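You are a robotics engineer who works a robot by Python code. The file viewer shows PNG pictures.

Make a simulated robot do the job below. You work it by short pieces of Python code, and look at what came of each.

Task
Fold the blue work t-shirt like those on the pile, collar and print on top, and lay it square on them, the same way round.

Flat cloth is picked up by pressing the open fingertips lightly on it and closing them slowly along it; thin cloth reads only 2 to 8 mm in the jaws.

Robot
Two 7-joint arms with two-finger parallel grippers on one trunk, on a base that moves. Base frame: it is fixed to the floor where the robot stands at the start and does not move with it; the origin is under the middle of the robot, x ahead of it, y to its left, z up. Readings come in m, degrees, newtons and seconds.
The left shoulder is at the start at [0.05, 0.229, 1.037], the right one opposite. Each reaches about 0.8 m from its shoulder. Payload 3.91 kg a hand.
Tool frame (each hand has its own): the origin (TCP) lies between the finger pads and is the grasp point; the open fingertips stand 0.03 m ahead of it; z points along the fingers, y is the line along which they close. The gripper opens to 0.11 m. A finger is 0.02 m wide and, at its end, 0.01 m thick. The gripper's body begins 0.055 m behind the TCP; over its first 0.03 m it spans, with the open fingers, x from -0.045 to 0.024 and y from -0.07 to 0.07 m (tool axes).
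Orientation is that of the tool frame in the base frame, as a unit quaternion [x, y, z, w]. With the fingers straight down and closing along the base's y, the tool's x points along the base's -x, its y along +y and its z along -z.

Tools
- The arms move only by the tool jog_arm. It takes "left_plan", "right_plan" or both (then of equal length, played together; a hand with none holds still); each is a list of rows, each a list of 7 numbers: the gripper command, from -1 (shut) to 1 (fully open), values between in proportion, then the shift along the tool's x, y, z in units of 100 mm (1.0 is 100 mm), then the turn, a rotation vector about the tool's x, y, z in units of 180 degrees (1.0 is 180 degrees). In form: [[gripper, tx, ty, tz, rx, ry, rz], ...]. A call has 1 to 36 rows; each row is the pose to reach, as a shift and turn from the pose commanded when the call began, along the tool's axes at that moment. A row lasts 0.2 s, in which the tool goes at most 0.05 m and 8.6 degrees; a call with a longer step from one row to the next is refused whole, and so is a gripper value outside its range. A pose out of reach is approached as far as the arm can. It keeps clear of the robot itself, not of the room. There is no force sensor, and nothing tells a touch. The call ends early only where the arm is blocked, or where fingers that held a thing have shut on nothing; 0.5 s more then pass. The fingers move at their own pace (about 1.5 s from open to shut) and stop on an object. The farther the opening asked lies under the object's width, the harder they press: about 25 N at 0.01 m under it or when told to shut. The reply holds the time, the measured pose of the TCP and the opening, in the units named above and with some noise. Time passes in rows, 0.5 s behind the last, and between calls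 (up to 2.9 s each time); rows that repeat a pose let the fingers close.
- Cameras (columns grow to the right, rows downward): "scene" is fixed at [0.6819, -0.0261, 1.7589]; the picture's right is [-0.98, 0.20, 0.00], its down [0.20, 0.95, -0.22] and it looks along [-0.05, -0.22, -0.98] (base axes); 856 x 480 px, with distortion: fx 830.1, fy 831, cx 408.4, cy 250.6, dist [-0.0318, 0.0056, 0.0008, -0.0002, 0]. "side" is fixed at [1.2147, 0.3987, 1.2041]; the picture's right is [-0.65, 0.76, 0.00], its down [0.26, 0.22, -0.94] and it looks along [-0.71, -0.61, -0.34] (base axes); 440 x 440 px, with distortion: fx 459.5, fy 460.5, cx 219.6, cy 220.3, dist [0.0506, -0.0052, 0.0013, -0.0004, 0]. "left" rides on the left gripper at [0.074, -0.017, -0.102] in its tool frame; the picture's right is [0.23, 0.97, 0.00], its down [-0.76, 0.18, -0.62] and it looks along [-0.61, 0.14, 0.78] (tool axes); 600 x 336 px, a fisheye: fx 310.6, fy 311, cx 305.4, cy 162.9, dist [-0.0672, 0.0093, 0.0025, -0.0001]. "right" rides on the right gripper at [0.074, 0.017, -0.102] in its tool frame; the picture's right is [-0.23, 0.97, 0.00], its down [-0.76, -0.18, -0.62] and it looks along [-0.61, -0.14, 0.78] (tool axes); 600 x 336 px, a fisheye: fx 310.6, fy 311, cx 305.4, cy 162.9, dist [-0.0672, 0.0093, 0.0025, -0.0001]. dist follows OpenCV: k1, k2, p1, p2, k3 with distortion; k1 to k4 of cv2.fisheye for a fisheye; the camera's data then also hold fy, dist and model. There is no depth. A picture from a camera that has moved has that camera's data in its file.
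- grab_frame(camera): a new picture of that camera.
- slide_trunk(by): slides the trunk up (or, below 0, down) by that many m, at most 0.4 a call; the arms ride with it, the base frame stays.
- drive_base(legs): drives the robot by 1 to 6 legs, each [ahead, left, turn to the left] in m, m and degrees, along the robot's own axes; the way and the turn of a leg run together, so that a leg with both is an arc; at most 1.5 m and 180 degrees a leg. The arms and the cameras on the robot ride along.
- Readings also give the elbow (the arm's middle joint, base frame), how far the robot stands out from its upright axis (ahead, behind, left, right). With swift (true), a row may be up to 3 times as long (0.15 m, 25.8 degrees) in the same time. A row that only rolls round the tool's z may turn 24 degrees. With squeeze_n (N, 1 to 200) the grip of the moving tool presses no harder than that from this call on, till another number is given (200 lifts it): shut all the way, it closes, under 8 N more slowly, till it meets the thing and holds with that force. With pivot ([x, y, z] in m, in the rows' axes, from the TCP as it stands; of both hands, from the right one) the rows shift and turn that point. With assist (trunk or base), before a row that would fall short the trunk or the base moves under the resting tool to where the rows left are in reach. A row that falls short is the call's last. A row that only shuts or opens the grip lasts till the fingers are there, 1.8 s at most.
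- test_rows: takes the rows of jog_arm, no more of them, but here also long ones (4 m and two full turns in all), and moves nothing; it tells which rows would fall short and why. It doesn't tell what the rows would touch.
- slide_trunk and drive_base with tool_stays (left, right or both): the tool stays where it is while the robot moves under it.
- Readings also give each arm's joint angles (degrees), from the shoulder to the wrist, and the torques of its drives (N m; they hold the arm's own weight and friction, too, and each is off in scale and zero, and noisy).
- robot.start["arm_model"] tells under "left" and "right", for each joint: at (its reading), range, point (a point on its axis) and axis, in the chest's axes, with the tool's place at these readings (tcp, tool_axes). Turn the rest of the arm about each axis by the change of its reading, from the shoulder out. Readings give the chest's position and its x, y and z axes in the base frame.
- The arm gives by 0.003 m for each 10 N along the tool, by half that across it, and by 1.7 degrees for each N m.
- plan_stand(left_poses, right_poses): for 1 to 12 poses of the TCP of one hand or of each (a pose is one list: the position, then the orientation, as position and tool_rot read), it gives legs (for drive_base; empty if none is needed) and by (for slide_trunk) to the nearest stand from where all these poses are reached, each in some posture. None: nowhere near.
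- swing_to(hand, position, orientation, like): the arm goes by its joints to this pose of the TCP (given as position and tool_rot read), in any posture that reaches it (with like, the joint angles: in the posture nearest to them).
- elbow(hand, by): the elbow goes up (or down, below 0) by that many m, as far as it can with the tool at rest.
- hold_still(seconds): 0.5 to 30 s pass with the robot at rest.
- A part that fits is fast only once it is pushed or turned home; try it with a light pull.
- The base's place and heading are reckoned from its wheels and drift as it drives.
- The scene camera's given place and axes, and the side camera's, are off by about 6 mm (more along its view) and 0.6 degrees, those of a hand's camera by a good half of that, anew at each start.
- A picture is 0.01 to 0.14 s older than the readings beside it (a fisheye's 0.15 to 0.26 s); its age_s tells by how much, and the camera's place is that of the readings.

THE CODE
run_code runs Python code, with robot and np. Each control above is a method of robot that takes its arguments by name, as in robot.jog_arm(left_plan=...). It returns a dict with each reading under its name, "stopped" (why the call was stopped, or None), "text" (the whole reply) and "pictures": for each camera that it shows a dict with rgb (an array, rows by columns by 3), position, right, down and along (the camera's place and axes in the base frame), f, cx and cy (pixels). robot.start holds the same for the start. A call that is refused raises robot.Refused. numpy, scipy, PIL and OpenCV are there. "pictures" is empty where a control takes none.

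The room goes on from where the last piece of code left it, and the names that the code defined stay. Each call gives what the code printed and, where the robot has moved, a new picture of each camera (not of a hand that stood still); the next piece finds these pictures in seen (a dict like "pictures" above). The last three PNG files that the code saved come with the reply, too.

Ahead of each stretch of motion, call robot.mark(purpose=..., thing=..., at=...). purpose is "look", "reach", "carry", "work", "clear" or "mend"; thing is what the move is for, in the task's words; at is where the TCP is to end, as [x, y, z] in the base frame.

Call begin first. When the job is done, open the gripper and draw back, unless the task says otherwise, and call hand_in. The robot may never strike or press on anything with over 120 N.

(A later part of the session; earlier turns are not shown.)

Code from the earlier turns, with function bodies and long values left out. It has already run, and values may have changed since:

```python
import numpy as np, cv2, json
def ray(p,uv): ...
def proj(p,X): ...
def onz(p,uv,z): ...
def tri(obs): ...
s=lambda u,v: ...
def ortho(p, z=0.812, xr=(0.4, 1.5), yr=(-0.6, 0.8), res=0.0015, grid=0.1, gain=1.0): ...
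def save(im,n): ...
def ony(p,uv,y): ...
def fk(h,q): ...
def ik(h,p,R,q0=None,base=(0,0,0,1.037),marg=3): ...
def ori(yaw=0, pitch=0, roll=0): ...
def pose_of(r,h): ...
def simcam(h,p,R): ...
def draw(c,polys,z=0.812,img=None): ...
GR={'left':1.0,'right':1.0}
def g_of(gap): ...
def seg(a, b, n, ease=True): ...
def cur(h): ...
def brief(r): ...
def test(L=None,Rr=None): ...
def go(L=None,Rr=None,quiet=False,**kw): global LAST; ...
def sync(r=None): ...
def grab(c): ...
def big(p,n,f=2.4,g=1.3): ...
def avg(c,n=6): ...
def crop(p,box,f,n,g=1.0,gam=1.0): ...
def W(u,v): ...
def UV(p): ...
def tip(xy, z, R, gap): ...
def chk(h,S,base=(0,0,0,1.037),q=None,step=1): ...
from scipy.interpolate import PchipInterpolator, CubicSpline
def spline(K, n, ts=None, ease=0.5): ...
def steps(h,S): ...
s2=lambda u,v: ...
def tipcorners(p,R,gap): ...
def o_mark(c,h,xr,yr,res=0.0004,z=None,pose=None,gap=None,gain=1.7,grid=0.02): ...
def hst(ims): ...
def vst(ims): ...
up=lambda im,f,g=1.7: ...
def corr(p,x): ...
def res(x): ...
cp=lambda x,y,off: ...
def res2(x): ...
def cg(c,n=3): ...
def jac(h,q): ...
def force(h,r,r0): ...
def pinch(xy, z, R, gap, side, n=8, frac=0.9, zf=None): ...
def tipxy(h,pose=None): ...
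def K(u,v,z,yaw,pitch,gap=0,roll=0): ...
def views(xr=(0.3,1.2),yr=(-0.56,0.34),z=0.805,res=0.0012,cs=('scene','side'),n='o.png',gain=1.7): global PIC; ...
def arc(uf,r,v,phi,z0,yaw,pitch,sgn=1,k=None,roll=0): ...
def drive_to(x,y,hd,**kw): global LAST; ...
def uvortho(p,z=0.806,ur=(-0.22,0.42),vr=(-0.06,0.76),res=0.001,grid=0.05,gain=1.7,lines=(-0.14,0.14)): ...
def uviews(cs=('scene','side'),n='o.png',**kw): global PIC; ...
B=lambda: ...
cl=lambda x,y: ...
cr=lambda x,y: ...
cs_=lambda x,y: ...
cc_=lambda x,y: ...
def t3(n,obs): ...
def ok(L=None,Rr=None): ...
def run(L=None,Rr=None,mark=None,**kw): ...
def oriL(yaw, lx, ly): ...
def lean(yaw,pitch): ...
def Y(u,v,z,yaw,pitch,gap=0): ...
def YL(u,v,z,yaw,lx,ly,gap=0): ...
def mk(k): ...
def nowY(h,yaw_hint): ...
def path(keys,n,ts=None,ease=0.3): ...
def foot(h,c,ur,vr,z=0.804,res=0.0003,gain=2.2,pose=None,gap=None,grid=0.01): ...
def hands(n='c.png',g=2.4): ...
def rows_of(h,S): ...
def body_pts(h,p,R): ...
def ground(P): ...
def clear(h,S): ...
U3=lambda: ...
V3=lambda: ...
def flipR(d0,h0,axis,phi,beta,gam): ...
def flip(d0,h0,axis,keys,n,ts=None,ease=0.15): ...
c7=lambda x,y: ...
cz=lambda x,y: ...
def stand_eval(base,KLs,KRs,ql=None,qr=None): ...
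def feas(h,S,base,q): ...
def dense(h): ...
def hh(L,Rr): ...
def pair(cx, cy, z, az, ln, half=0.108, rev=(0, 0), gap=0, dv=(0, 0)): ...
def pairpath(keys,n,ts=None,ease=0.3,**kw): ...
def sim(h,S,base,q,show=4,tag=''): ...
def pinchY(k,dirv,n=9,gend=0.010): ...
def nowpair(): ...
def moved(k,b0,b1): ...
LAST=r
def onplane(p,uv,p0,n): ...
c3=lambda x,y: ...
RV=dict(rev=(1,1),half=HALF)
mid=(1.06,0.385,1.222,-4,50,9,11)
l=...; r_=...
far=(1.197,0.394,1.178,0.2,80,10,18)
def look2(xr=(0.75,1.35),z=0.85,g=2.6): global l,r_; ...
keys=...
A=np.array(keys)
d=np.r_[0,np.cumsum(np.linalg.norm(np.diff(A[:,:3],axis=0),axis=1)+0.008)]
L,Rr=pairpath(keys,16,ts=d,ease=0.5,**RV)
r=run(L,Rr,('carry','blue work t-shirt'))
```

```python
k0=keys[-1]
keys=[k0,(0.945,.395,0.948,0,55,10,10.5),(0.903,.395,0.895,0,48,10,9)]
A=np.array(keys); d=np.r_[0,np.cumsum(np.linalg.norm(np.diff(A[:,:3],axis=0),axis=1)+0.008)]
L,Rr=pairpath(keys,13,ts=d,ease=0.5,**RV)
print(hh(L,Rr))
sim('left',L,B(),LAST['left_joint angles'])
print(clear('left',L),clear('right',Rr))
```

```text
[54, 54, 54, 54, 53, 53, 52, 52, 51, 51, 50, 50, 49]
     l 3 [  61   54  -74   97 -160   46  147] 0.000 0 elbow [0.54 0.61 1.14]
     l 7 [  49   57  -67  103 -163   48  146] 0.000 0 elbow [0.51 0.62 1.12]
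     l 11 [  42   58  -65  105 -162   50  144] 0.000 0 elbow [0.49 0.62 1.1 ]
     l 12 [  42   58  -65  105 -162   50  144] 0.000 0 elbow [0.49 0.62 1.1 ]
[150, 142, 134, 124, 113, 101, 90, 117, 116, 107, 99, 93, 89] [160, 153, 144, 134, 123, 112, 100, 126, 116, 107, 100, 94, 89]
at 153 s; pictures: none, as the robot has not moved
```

```python
r=run(L,Rr,('carry','blue work t-shirt'))
look2(z=0.86)
```

```text
left steps 0.018 1.5 13
right steps 0.018 1.6 13
every row is in reach
left [0.8806 0.4975 0.915 ] err mm [-0.2 -1.2  0.3] deg 0.1 gap 0.007 q [52.0, 60.2, -78.3, 104.9, -162.6, 48.4, 151.5] tq [9.76, 3.95, 5.7, 1.62, -0.4, -0.1, -0.1] elb [0.499, 0.625, 1.1291]
right [0.8817 0.2819 0.9146] err mm [ 0.9 -0.6 -0.1] deg 0.1 gap 0.0067 q [88.8, -9.5, -125.8, 83.2, -140.9, 68.3, 39.5] tq [12.94, -0.75, 5.24, -1.1, -0.36, 0.4, 0.08] elb [0.7711, 0.012, 1.2131]
stopped None t 156.3 base [0.3937, 0.1096, 9.9] chest [0.396, 0.1118, 1.2308] out [0.58, 0.3, 0.55, 0.3]
at 157 s; pictures: scene, right, left, side, c.png, o.png
```

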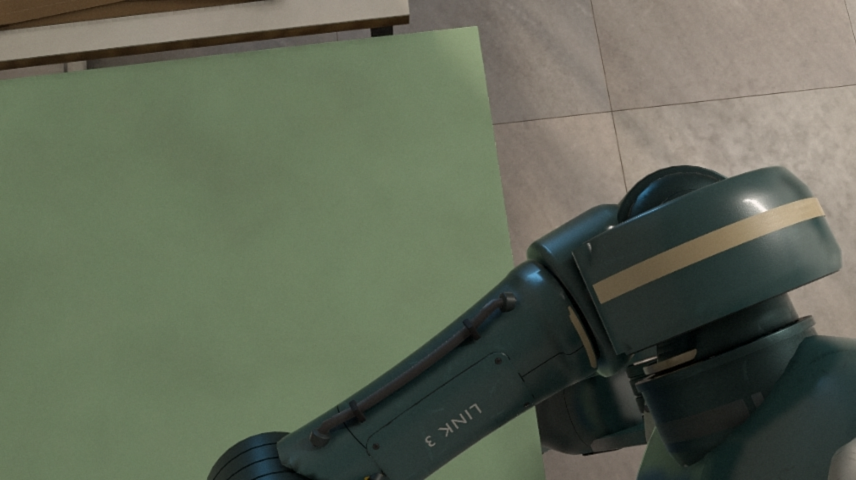

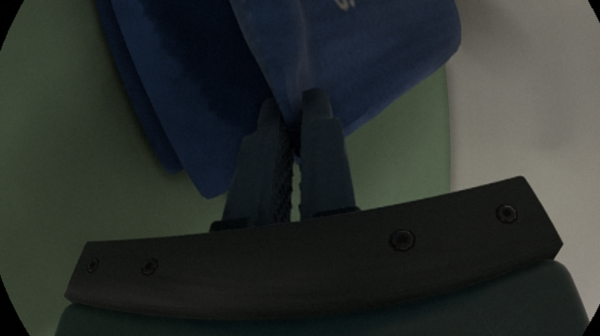

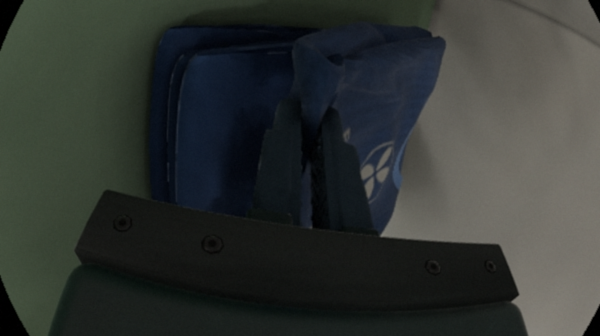

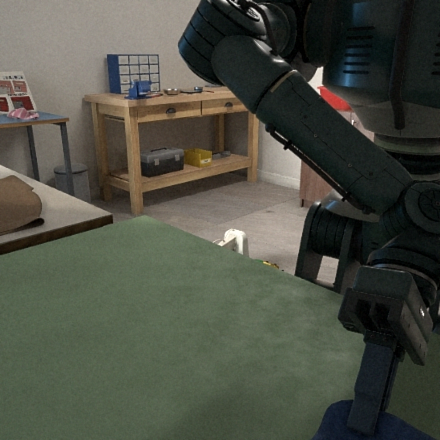

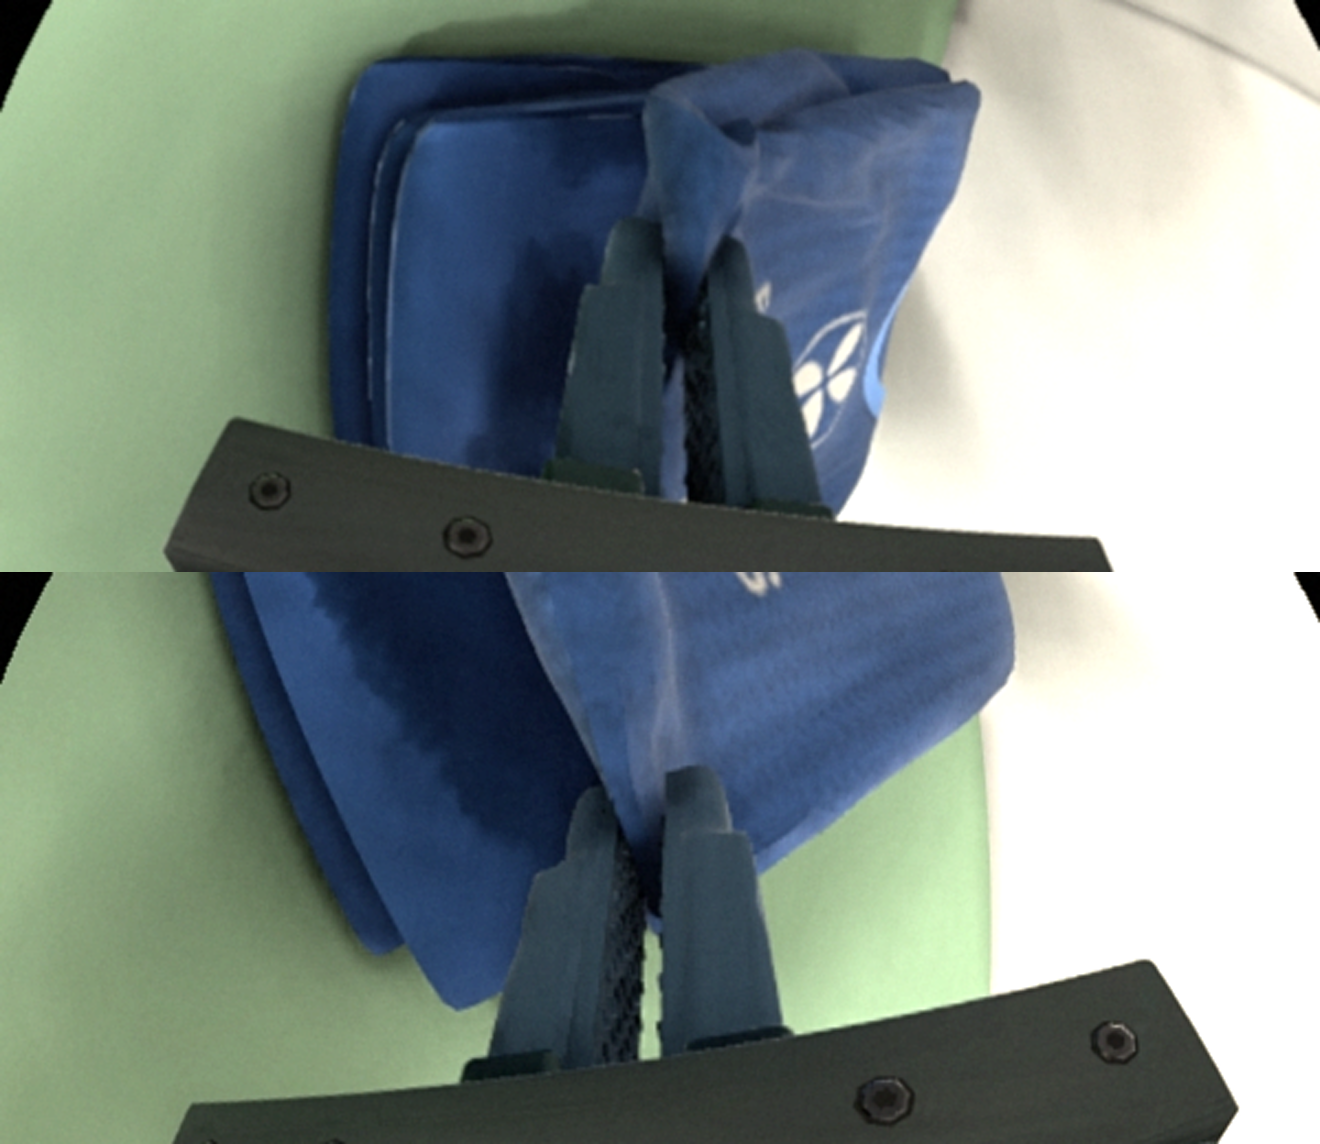

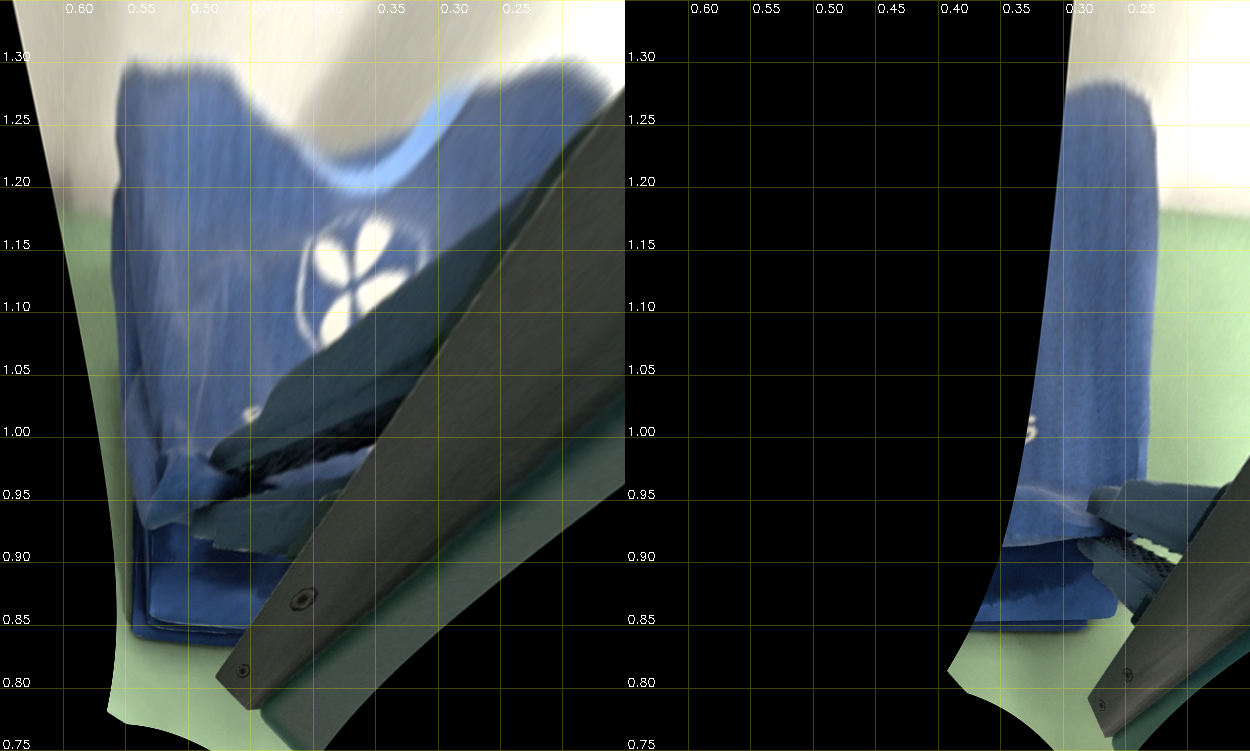

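```python
print(l['position'],r_['position'])
save(vst([up(l['rgb'][0:250,130:470],4,3.0)]),'a.png')
save(vst([up(r_['rgb'][0:220,80:480],3.4,3.0)]),'b.png')
save(vst([hst([ortho(c,z=z,xr=(0.8,1.3),yr=(0.2,0.6),res=0.0007,gain=2.8,grid=0.05) for c in (l,r_)]) for z in (0.875,0.89)]),'o.png')
```

```text
[0.78648054 0.55885832 0.98005321] [0.8210912  0.3348139  0.99995162]
at 157 s; pictures: a.png, b.png, o.png
```

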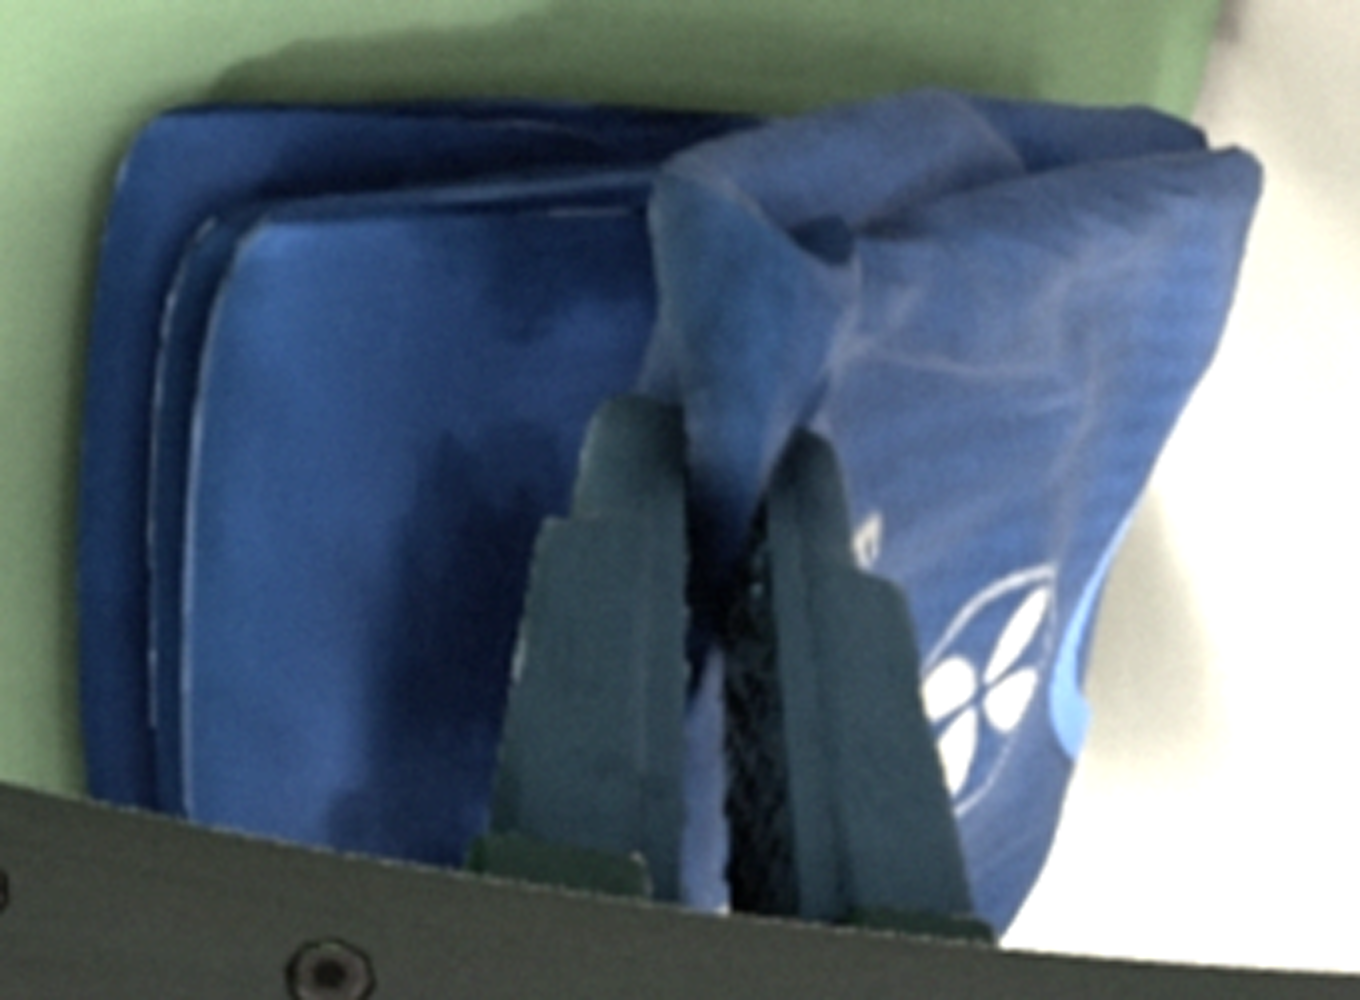

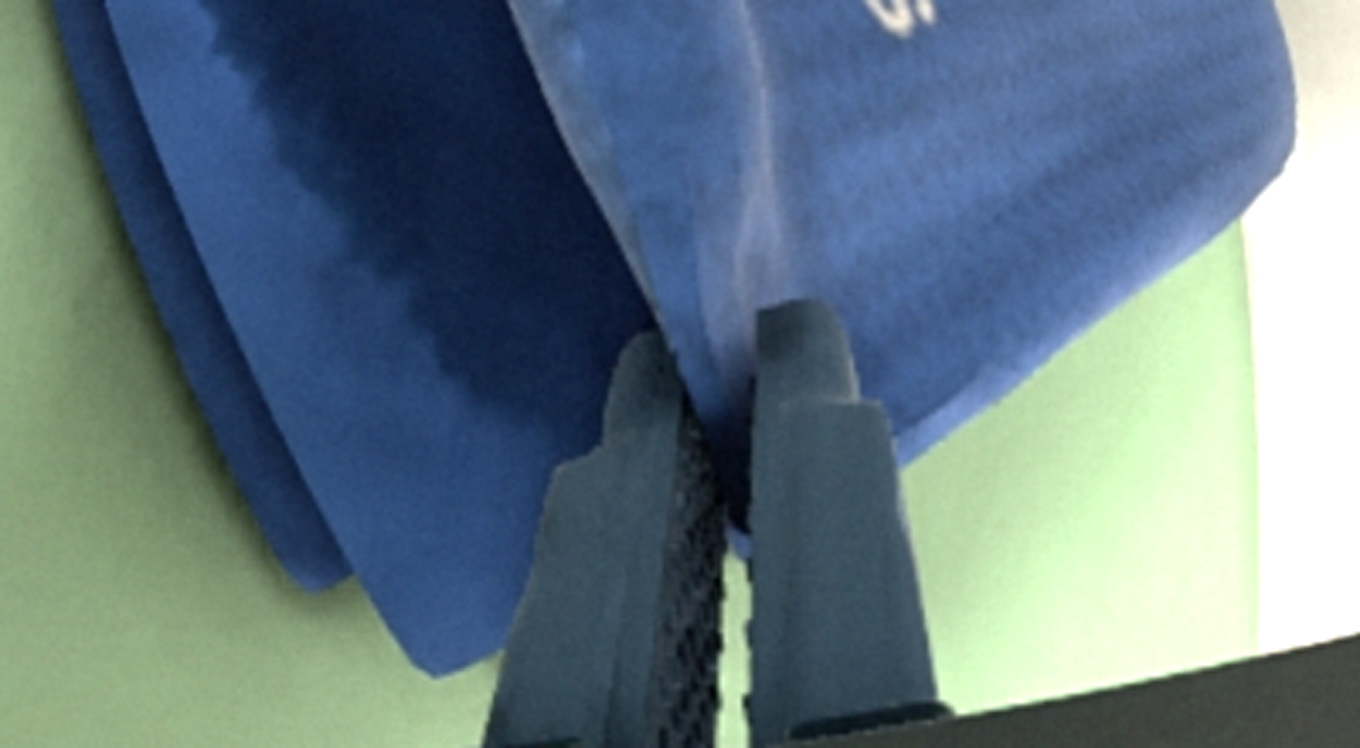

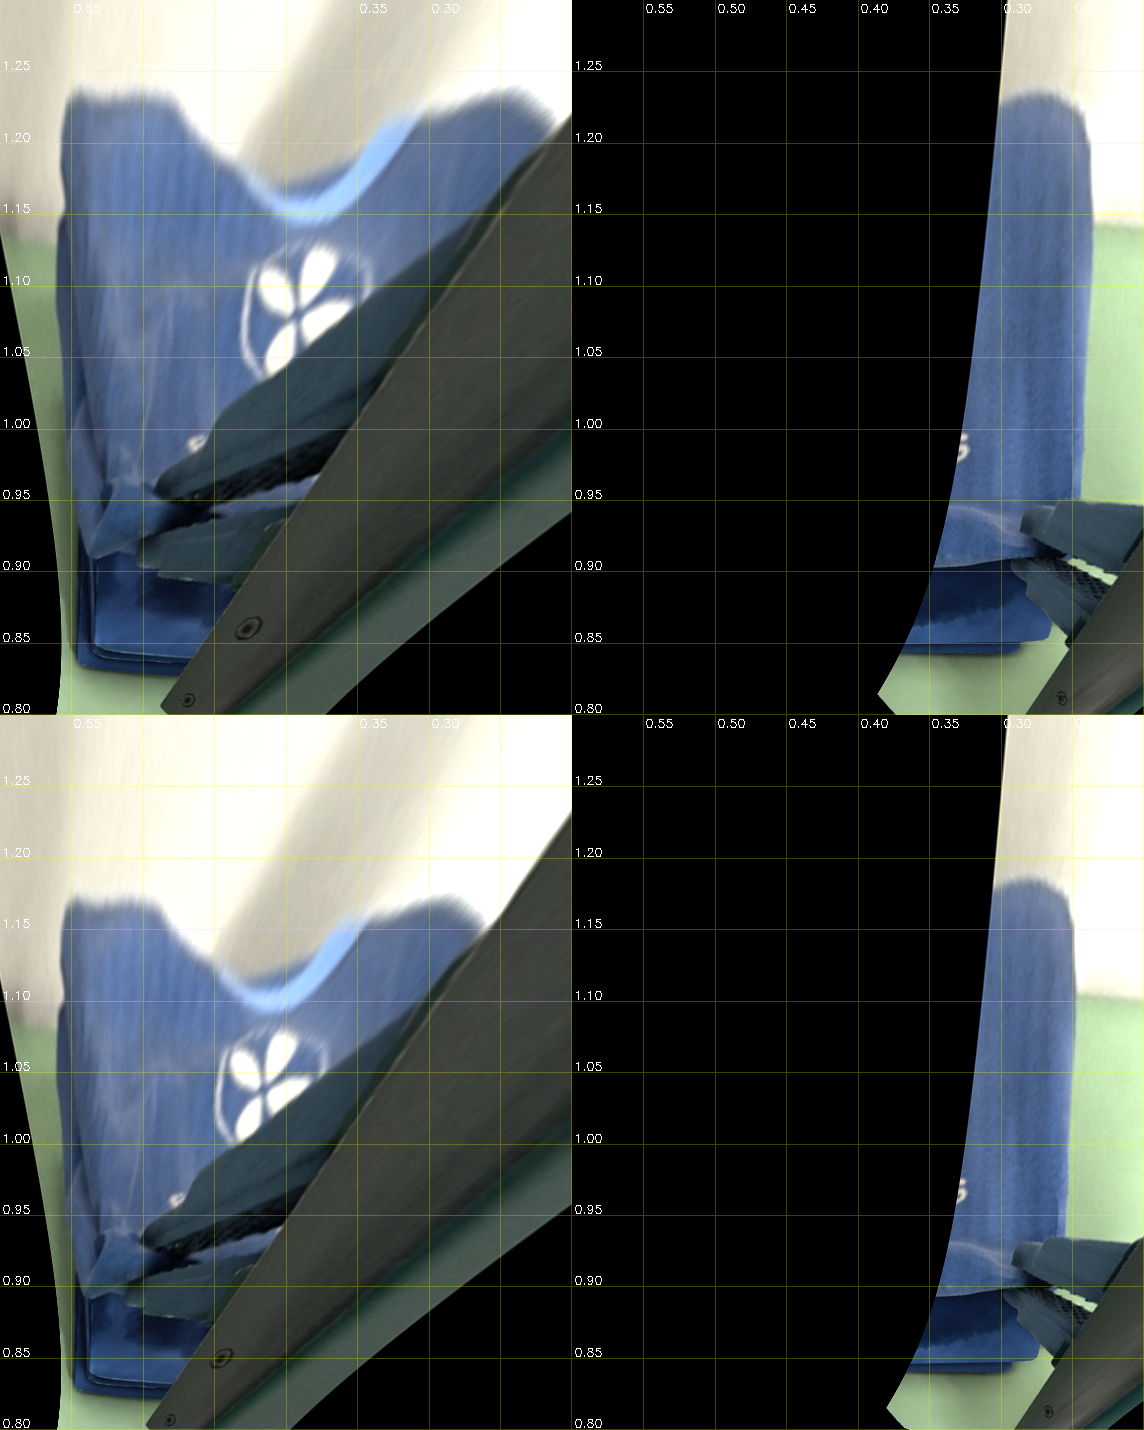

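```python
k0=keys[-1]
k1=(0.888,.394,0.876,0,47,10,9)
L,Rr=pairpath([k0,k1],4,ease=0.6,**RV)
sim('left',L,B(),LAST['left_joint angles'])
r=run(L,Rr,('carry','blue work t-shirt'))
l=cg('left',4); r_=cg('right',4)
save(vst([up(l['rgb'][0:250,100:500],3,3.0),up(r_['rgb'][0:220,80:480],3,3.0)]),'a.png')
save(hst([ortho(c,z=0.88,xr=(0.8,1.3),yr=(0.2,0.6),res=0.0007,gain=2.8,grid=0.05) for c in (l,r_)]),'o.png')
```

```text
l 3 [  24   53  -45  105 -163   52  132] 0.001 0 elbow [0.46 0.6  1.06]
left steps 0.007 0.3 4
right steps 0.007 0.3 4
every row is in reach
left [0.8659 0.4971 0.8963] err mm [-0.3 -0.6  0.2] deg 0.4 gap 0.007 q [26.1, 54.5, -47.9, 105.6, -164.0, 51.6, 135.7] tq [8.23, 5.87, 5.23, 2.67, -0.44, -0.09, -0.06] elb [0.4611, 0.6022, 1.0641]
right [0.8668 0.281  0.8966] err mm [ 0.6 -0.5  0.5] deg 0.4 gap 0.0068 q [86.6, -10.3, -126.8, 83.4, -142.1, 69.1, 41.4] tq [12.15, -0.67, 5.11, -0.09, -0.1, 0.43, 0.15] elb [0.768, 0.0151, 1.201]
stopped None t 157.9 base [0.3937, 0.1096, 9.9] chest [0.3959, 0.1117, 1.2305] out [0.56, 0.3, 0.54, 0.3]
at 159 s; pictures: scene, right, left, side, a.png, o.png
```

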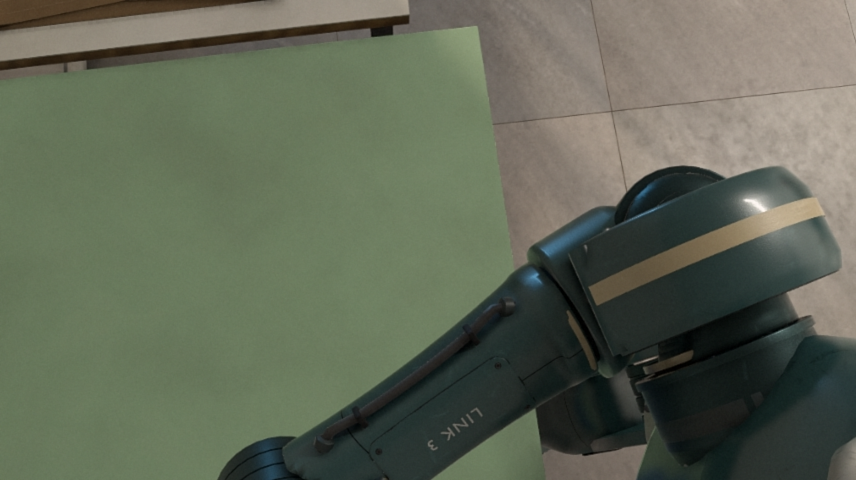

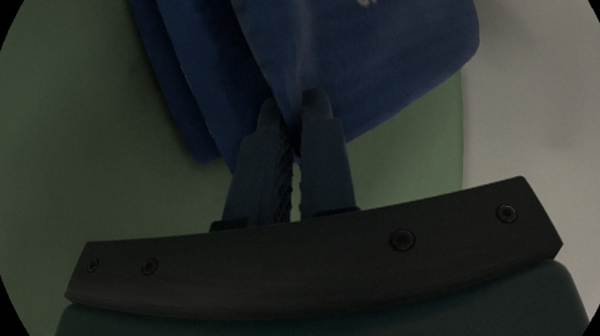

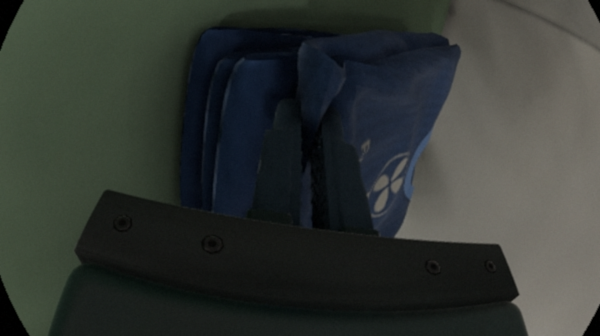

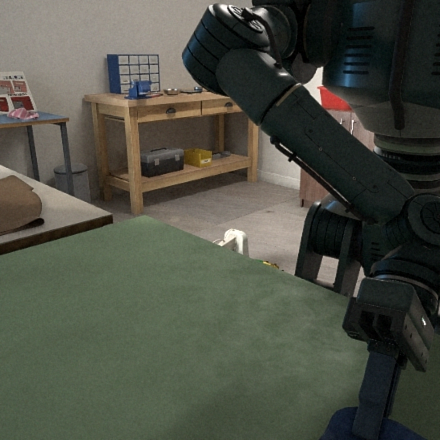

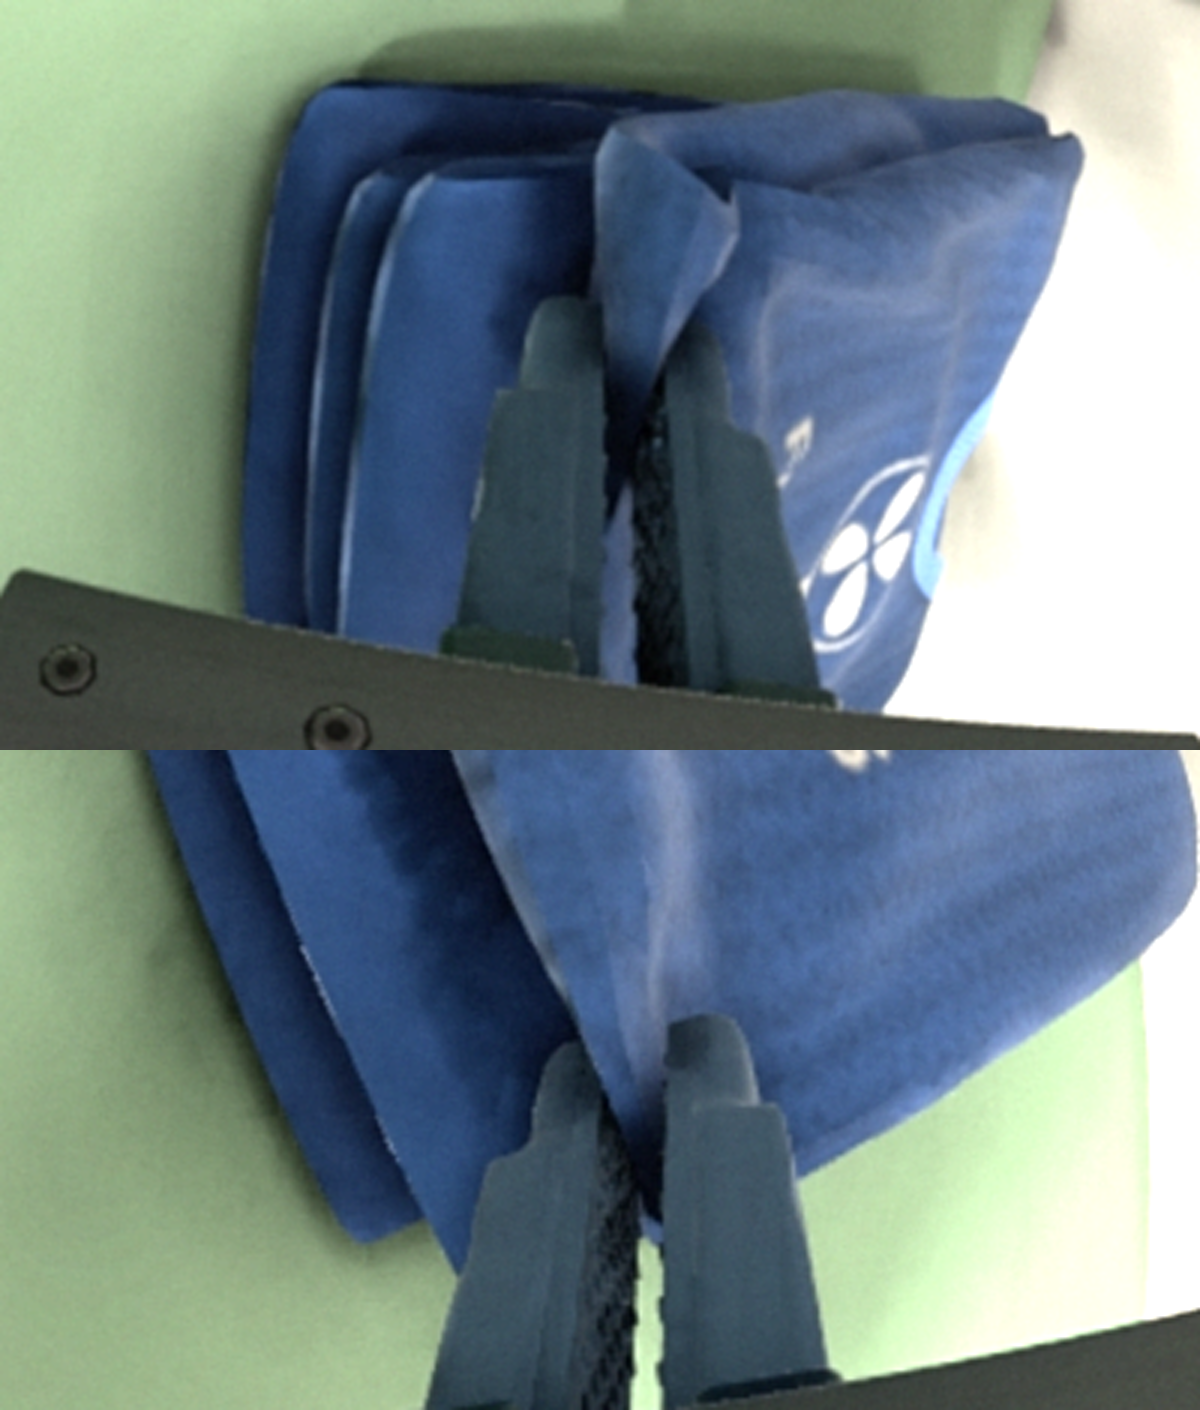

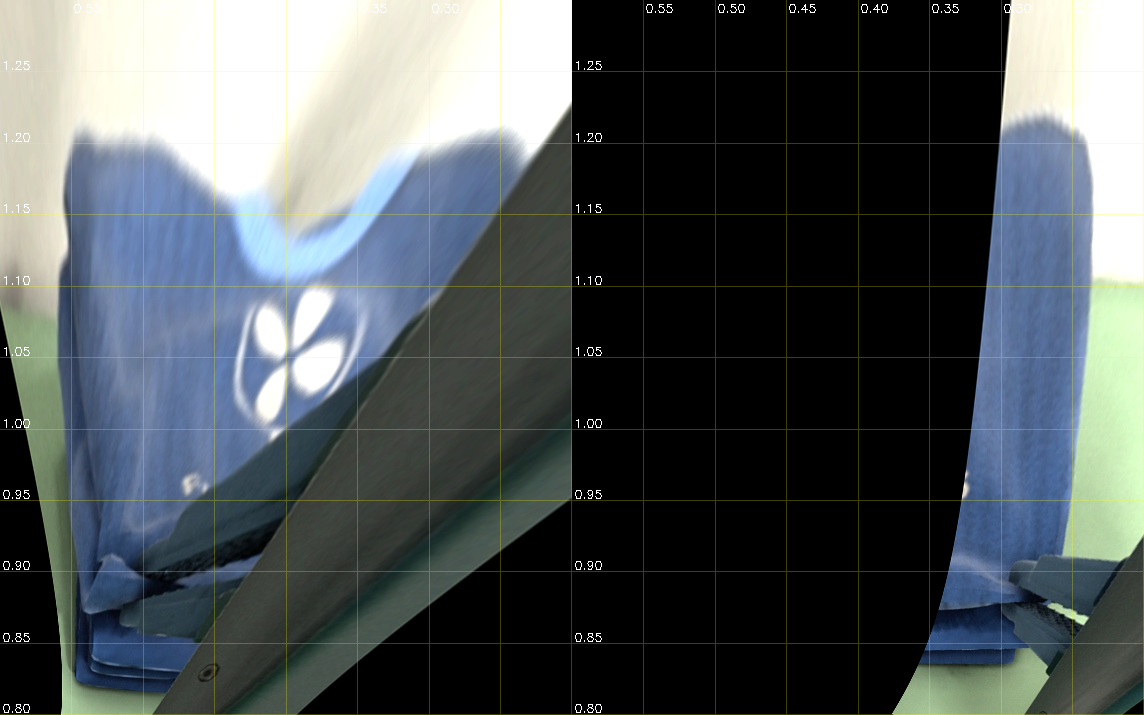

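```python
def pairrows(rows):
    L=[];Rr=[]
    for k in rows:
        a,b=pair(*k[:5],dv=k[5:7],gap=k[7],**RV); L.append(a); Rr.append(b)
    return L,Rr
rows=[(0.885,.394,0.878,0,47,10,9,0.026),(0.884,.394,0.880,0,47,10,9,0.026),(0.883,.394,0.881,0,47,10,9,0.026)]
K=np.array([(0.883,.394,0.881,0,47,10,9,0.026),(0.850,.394,0.882,0,46,10,9,0.028),(0.822,.394,0.892,0,44,10,9,0.035),(0.808,.394,0.93,0,42,10,9,0.07),(0.81,.394,1.0,0,40,10,9,0.11),(0.82,.394,1.07,0,38,10,9,0.11)])
f=PchipInterpolator([0,3.5,6,8,10.3,13],K)
rows+= [tuple(f(t)) for t in range(1,14)]
L,Rr=pairrows(rows)
print(hh(L,Rr)); print(clear('left',L),clear('right',Rr))
sim('left',L,B(),LAST['left_joint angles']); sim('right',Rr,B(),LAST['right_joint angles'])
print(ok(L,Rr))
```

```text
[49, 49, 49, 49, 49, 49, 49, 49, 49, 49, 49, 49, 49, 49, 49, 49]
[73, 75, 76, 77, 78, 79, 80, 85, 93, 110, 135, 165, 199, 229, 256, 282] [74, 76, 77, 78, 78, 80, 81, 86, 94, 111, 136, 166, 200, 230, 257, 283]
     l 3 [  19   53  -38  108 -163   54  129] 0.001 0 elbow [0.44 0.59 1.05]
     l 7 [   6   52  -26  117 -163   59  125] 0.000 0 elbow [0.4  0.59 1.04]
     l 11 [  10   60  -21  127 -150   72  125] 0.000 0 elbow [0.41 0.61 1.07]
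     l 15 [  33   58  -20  128 -133   93  120] 0.000 0 elbow [0.47 0.62 1.1 ]
     r 3 [  87  -10 -126   86 -142   71   42] 0.000 0 elbow [0.77 0.02 1.2 ]
     r 7 [  88  -11 -124   92 -140   76   45] 0.000 0 elbow [0.77 0.02 1.21]
     r 11 [  96   -8 -115  102 -130   80   41] 0.000 0 elbow [0.77 0.01 1.25]
     r 15 [ 107   -2 -102  103 -115   83   29] 0.000 0 elbow [ 0.77 -0.02  1.31]
left steps 0.033 1.0 16
right steps 0.033 1.0 16
every row is in reach
True
at 162 s; pictures: scene, side
```

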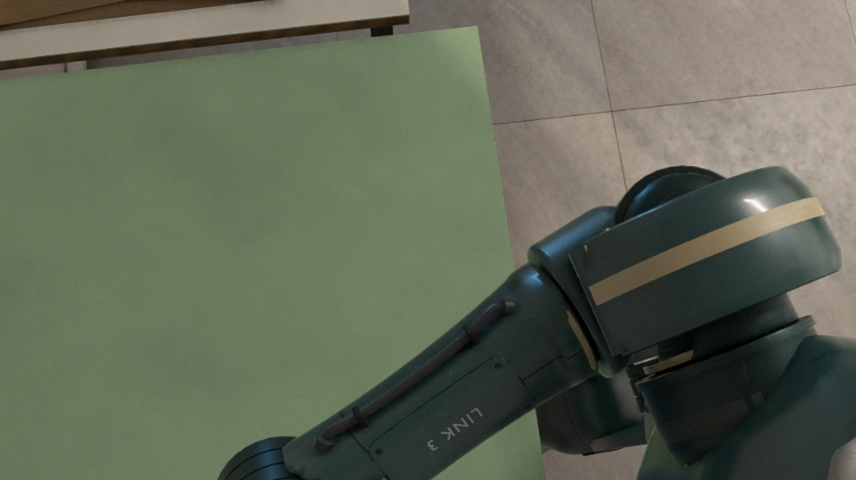

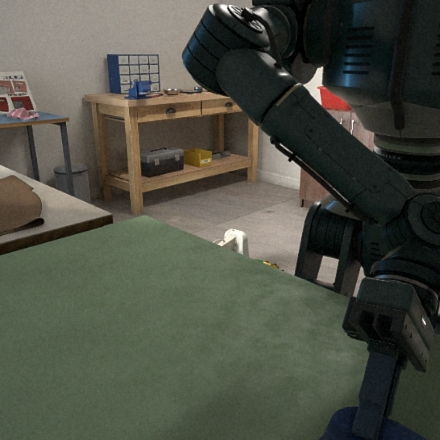

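```python
Lr,Rrr=L[10:],Rr[10:]
r=run(L[:10],Rr[:10],('clear','blue work t-shirt'))
l=cg('left',4); r_=cg('right',4)
save(vst([up(l['rgb'][0:250,150:550],3,3.0),up(r_['rgb'][0:220,150:550],3,3.0)]),'a.png')
save(hst([ortho(c,z=0.872,xr=(0.8,1.3),yr=(0.2,0.6),res=0.0007,gain=2.8,grid=0.05) for c in (l,r_)]),'o.png')
```

```text
left steps 0.018 1.0 10
right steps 0.018 1.0 10
every row is in reach
left [0.7928 0.497  0.9282] err mm [ 0.3 -0.6 -0.2] deg 0.2 gap 0.049 q [6.1, 58.6, -26.6, 122.2, -159.8, 61.7, 129.2] tq [5.53, 6.44, 4.91, 2.84, -0.55, -0.57, -0.05] elb [0.3982, 0.608, 1.0661]
right [0.7928 0.281  0.9287] err mm [ 0.3 -0.4  0.2] deg 0.1 gap 0.0499 q [89.8, -10.8, -121.2, 96.8, -137.1, 78.5, 44.8] tq [11.47, 0.41, 5.49, -0.39, -0.49, 0.56, 0.13] elb [0.7682, 0.0188, 1.221]
stopped None t 168.7 base [0.3937, 0.1096, 9.9] chest [0.3959, 0.1119, 1.2321] out [0.5, 0.3, 0.56, 0.3]
at 169 s; pictures: scene, right, left, side, a.png, o.png
```

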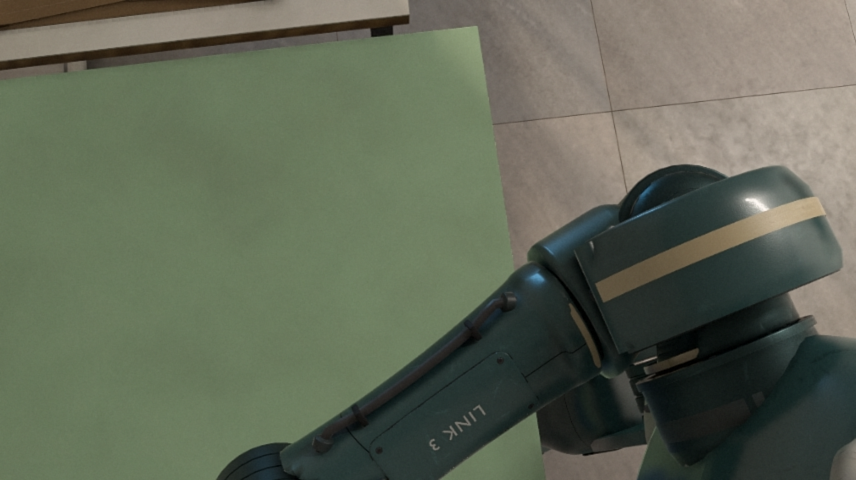

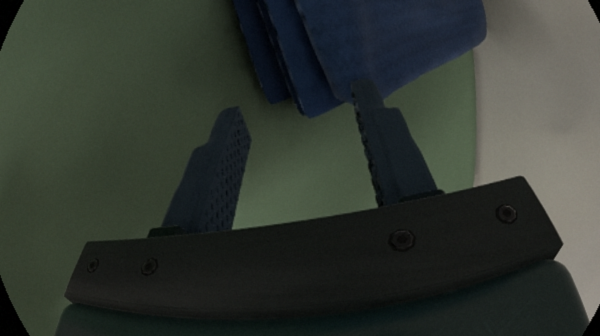

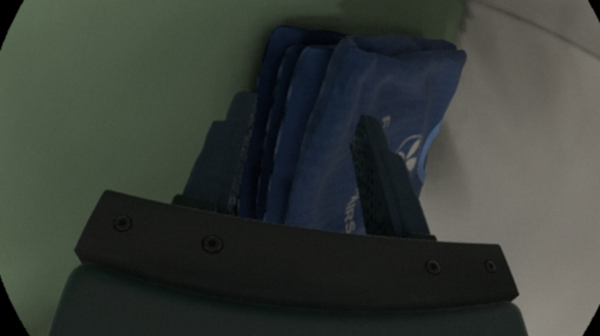

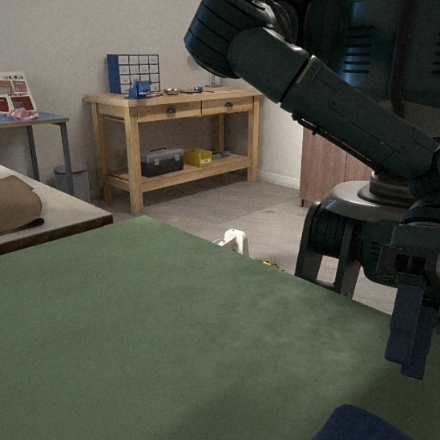

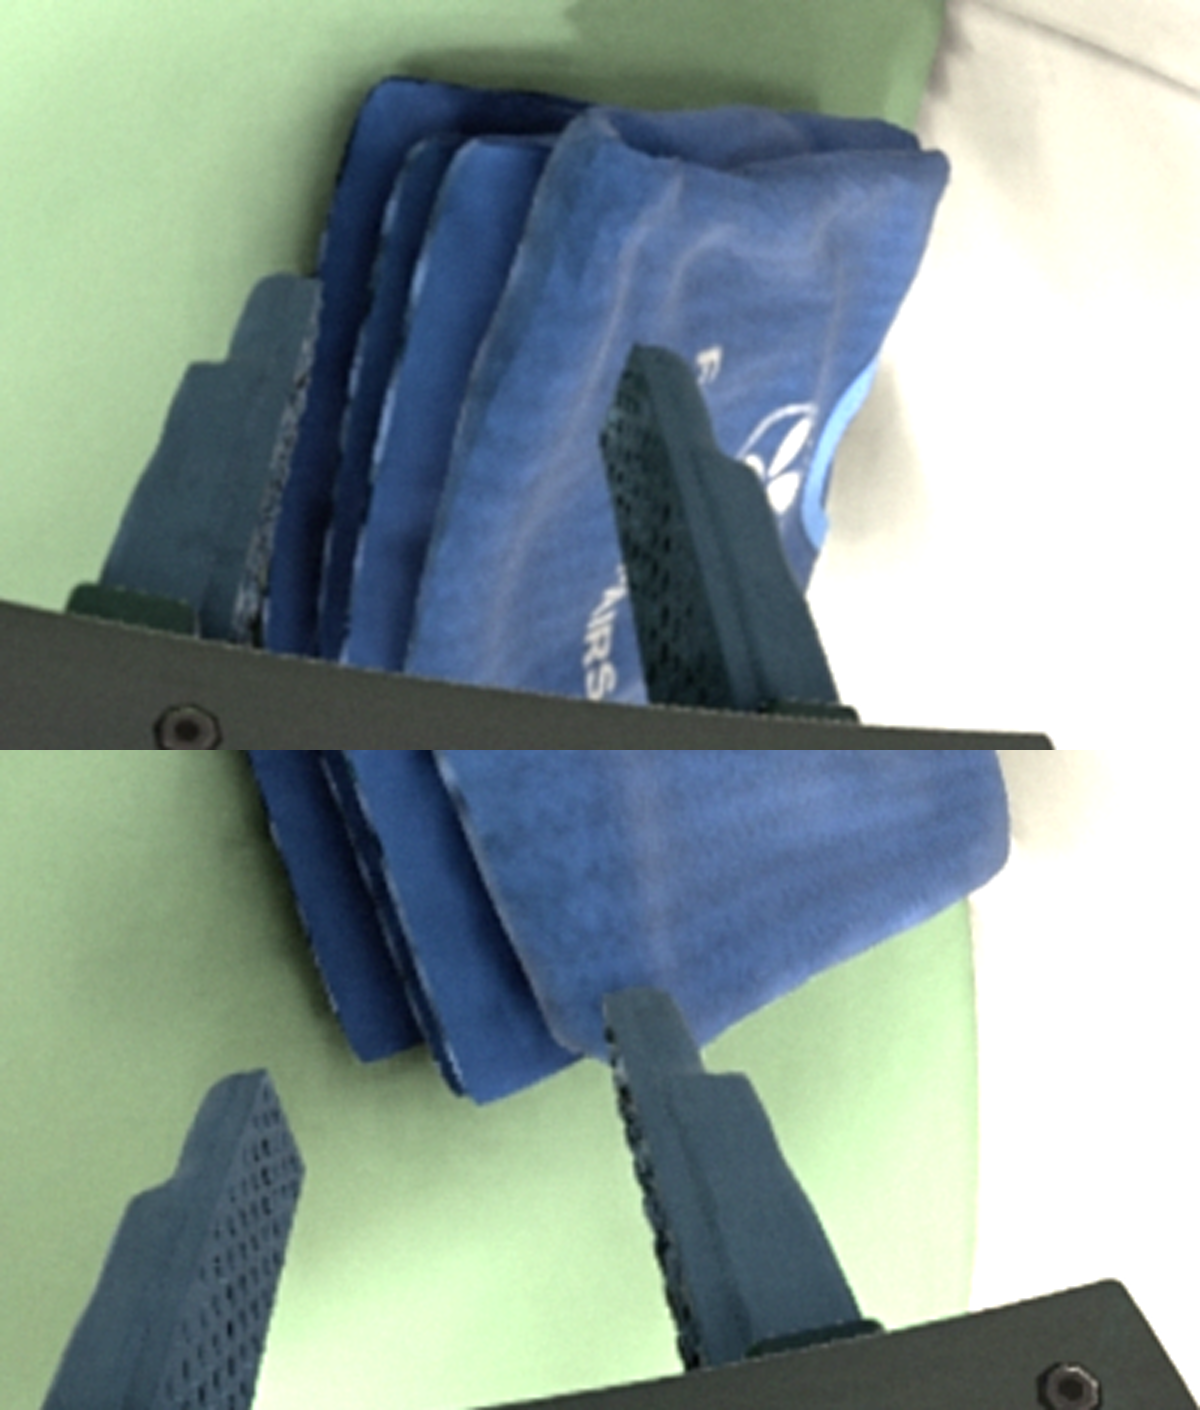

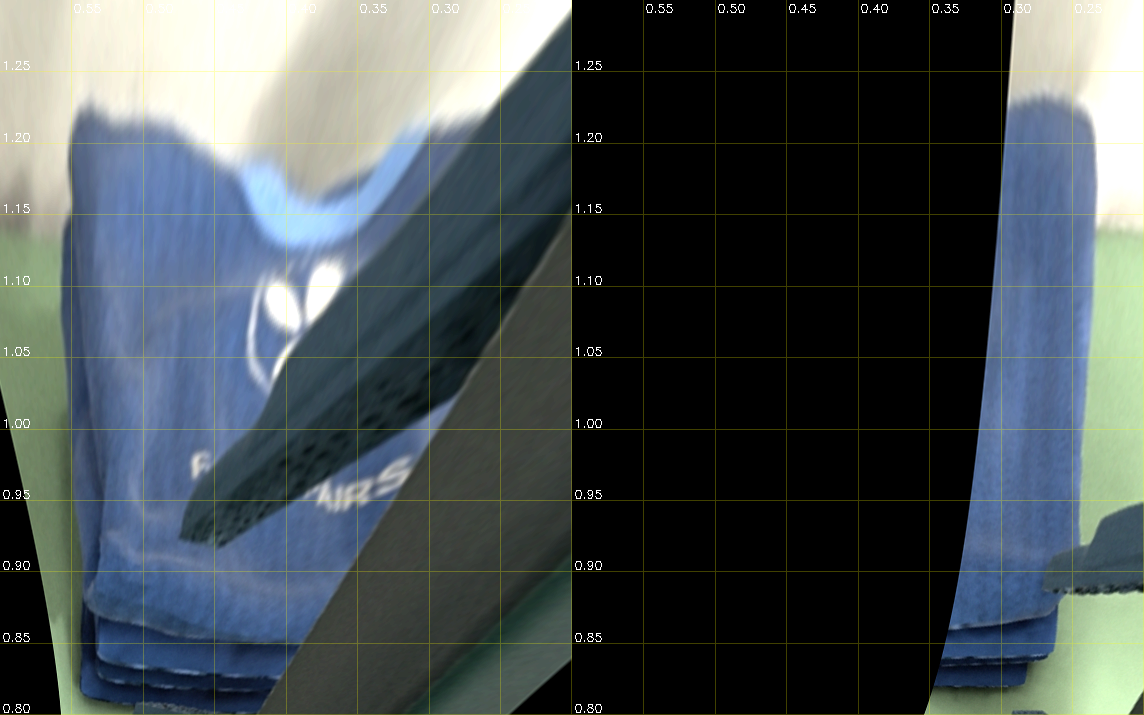

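```python
print(nowpair(), GR, len(Lr))
print([np.round(x[0],3) for x in Lr])
```

```text
([np.float64(0.8128644067796611), np.float64(0.394), np.float64(0.9068756383755722), np.float64(0.0), 43.009795582138736, 10.000000000000004, 9.000000000000002], np.float64(0.10833188751607828)) {'left': -0.10220962239555897, 'right': -0.10220962239555897} 6
[array([0.788, 0.498, 0.952]), array([0.789, 0.498, 0.981]), array([0.79 , 0.498, 1.014]), array([0.793, 0.498, 1.042]), array([0.796, 0.498, 1.069]), array([0.802, 0.497, 1.093])]
at 169 s; pictures: none, as the robot has not moved
```

```python
r=run(Lr,Rrr,('clear','blue work t-shirt'))
l=cg('left',4); r_=cg('right',4)
save(vst([up(l['rgb'][0:250,150:550],3,3.0),up(r_['rgb'][0:220,150:550],3,3.0)]),'a.png')
save(hst([ortho(c,z=0.872,xr=(0.8,1.3),yr=(0.2,0.6),res=0.0007,gain=2.8,grid=0.05) for c in (l,r_)]),'o.png')
```

```text
left steps 0.033 1.0 6
right steps 0.033 1.0 6
every row is in reach
left [0.8012 0.4967 1.0932] err mm [-0.4 -0.8 -0. ] deg 0.2 gap 0.1099 q [33.7, 59.9, -21.7, 128.1, -132.4, 91.5, 122.1] tq [8.12, 5.29, 4.68, 0.76, -0.55, -0.47, -0.06] elb [0.4661, 0.624, 1.1078]
right [0.8016 0.2811 1.0933] err mm [-0.  -0.2  0. ] deg 0.3 gap 0.1099 q [105.9, -2.2, -101.4, 102.7, -115.5, 83.6, 28.7] tq [11.71, 1.45, 5.74, -1.9, -0.62, 0.38, 0.17] elb [0.7719, -0.0241, 1.313]
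stopped None t 170.4 base [0.3937, 0.1096, 9.9] chest [0.3959, 0.1119, 1.2323] out [0.54, 0.3, 0.56, 0.3]
at 170 s; pictures: scene, right, left, side, a.png, o.png
```

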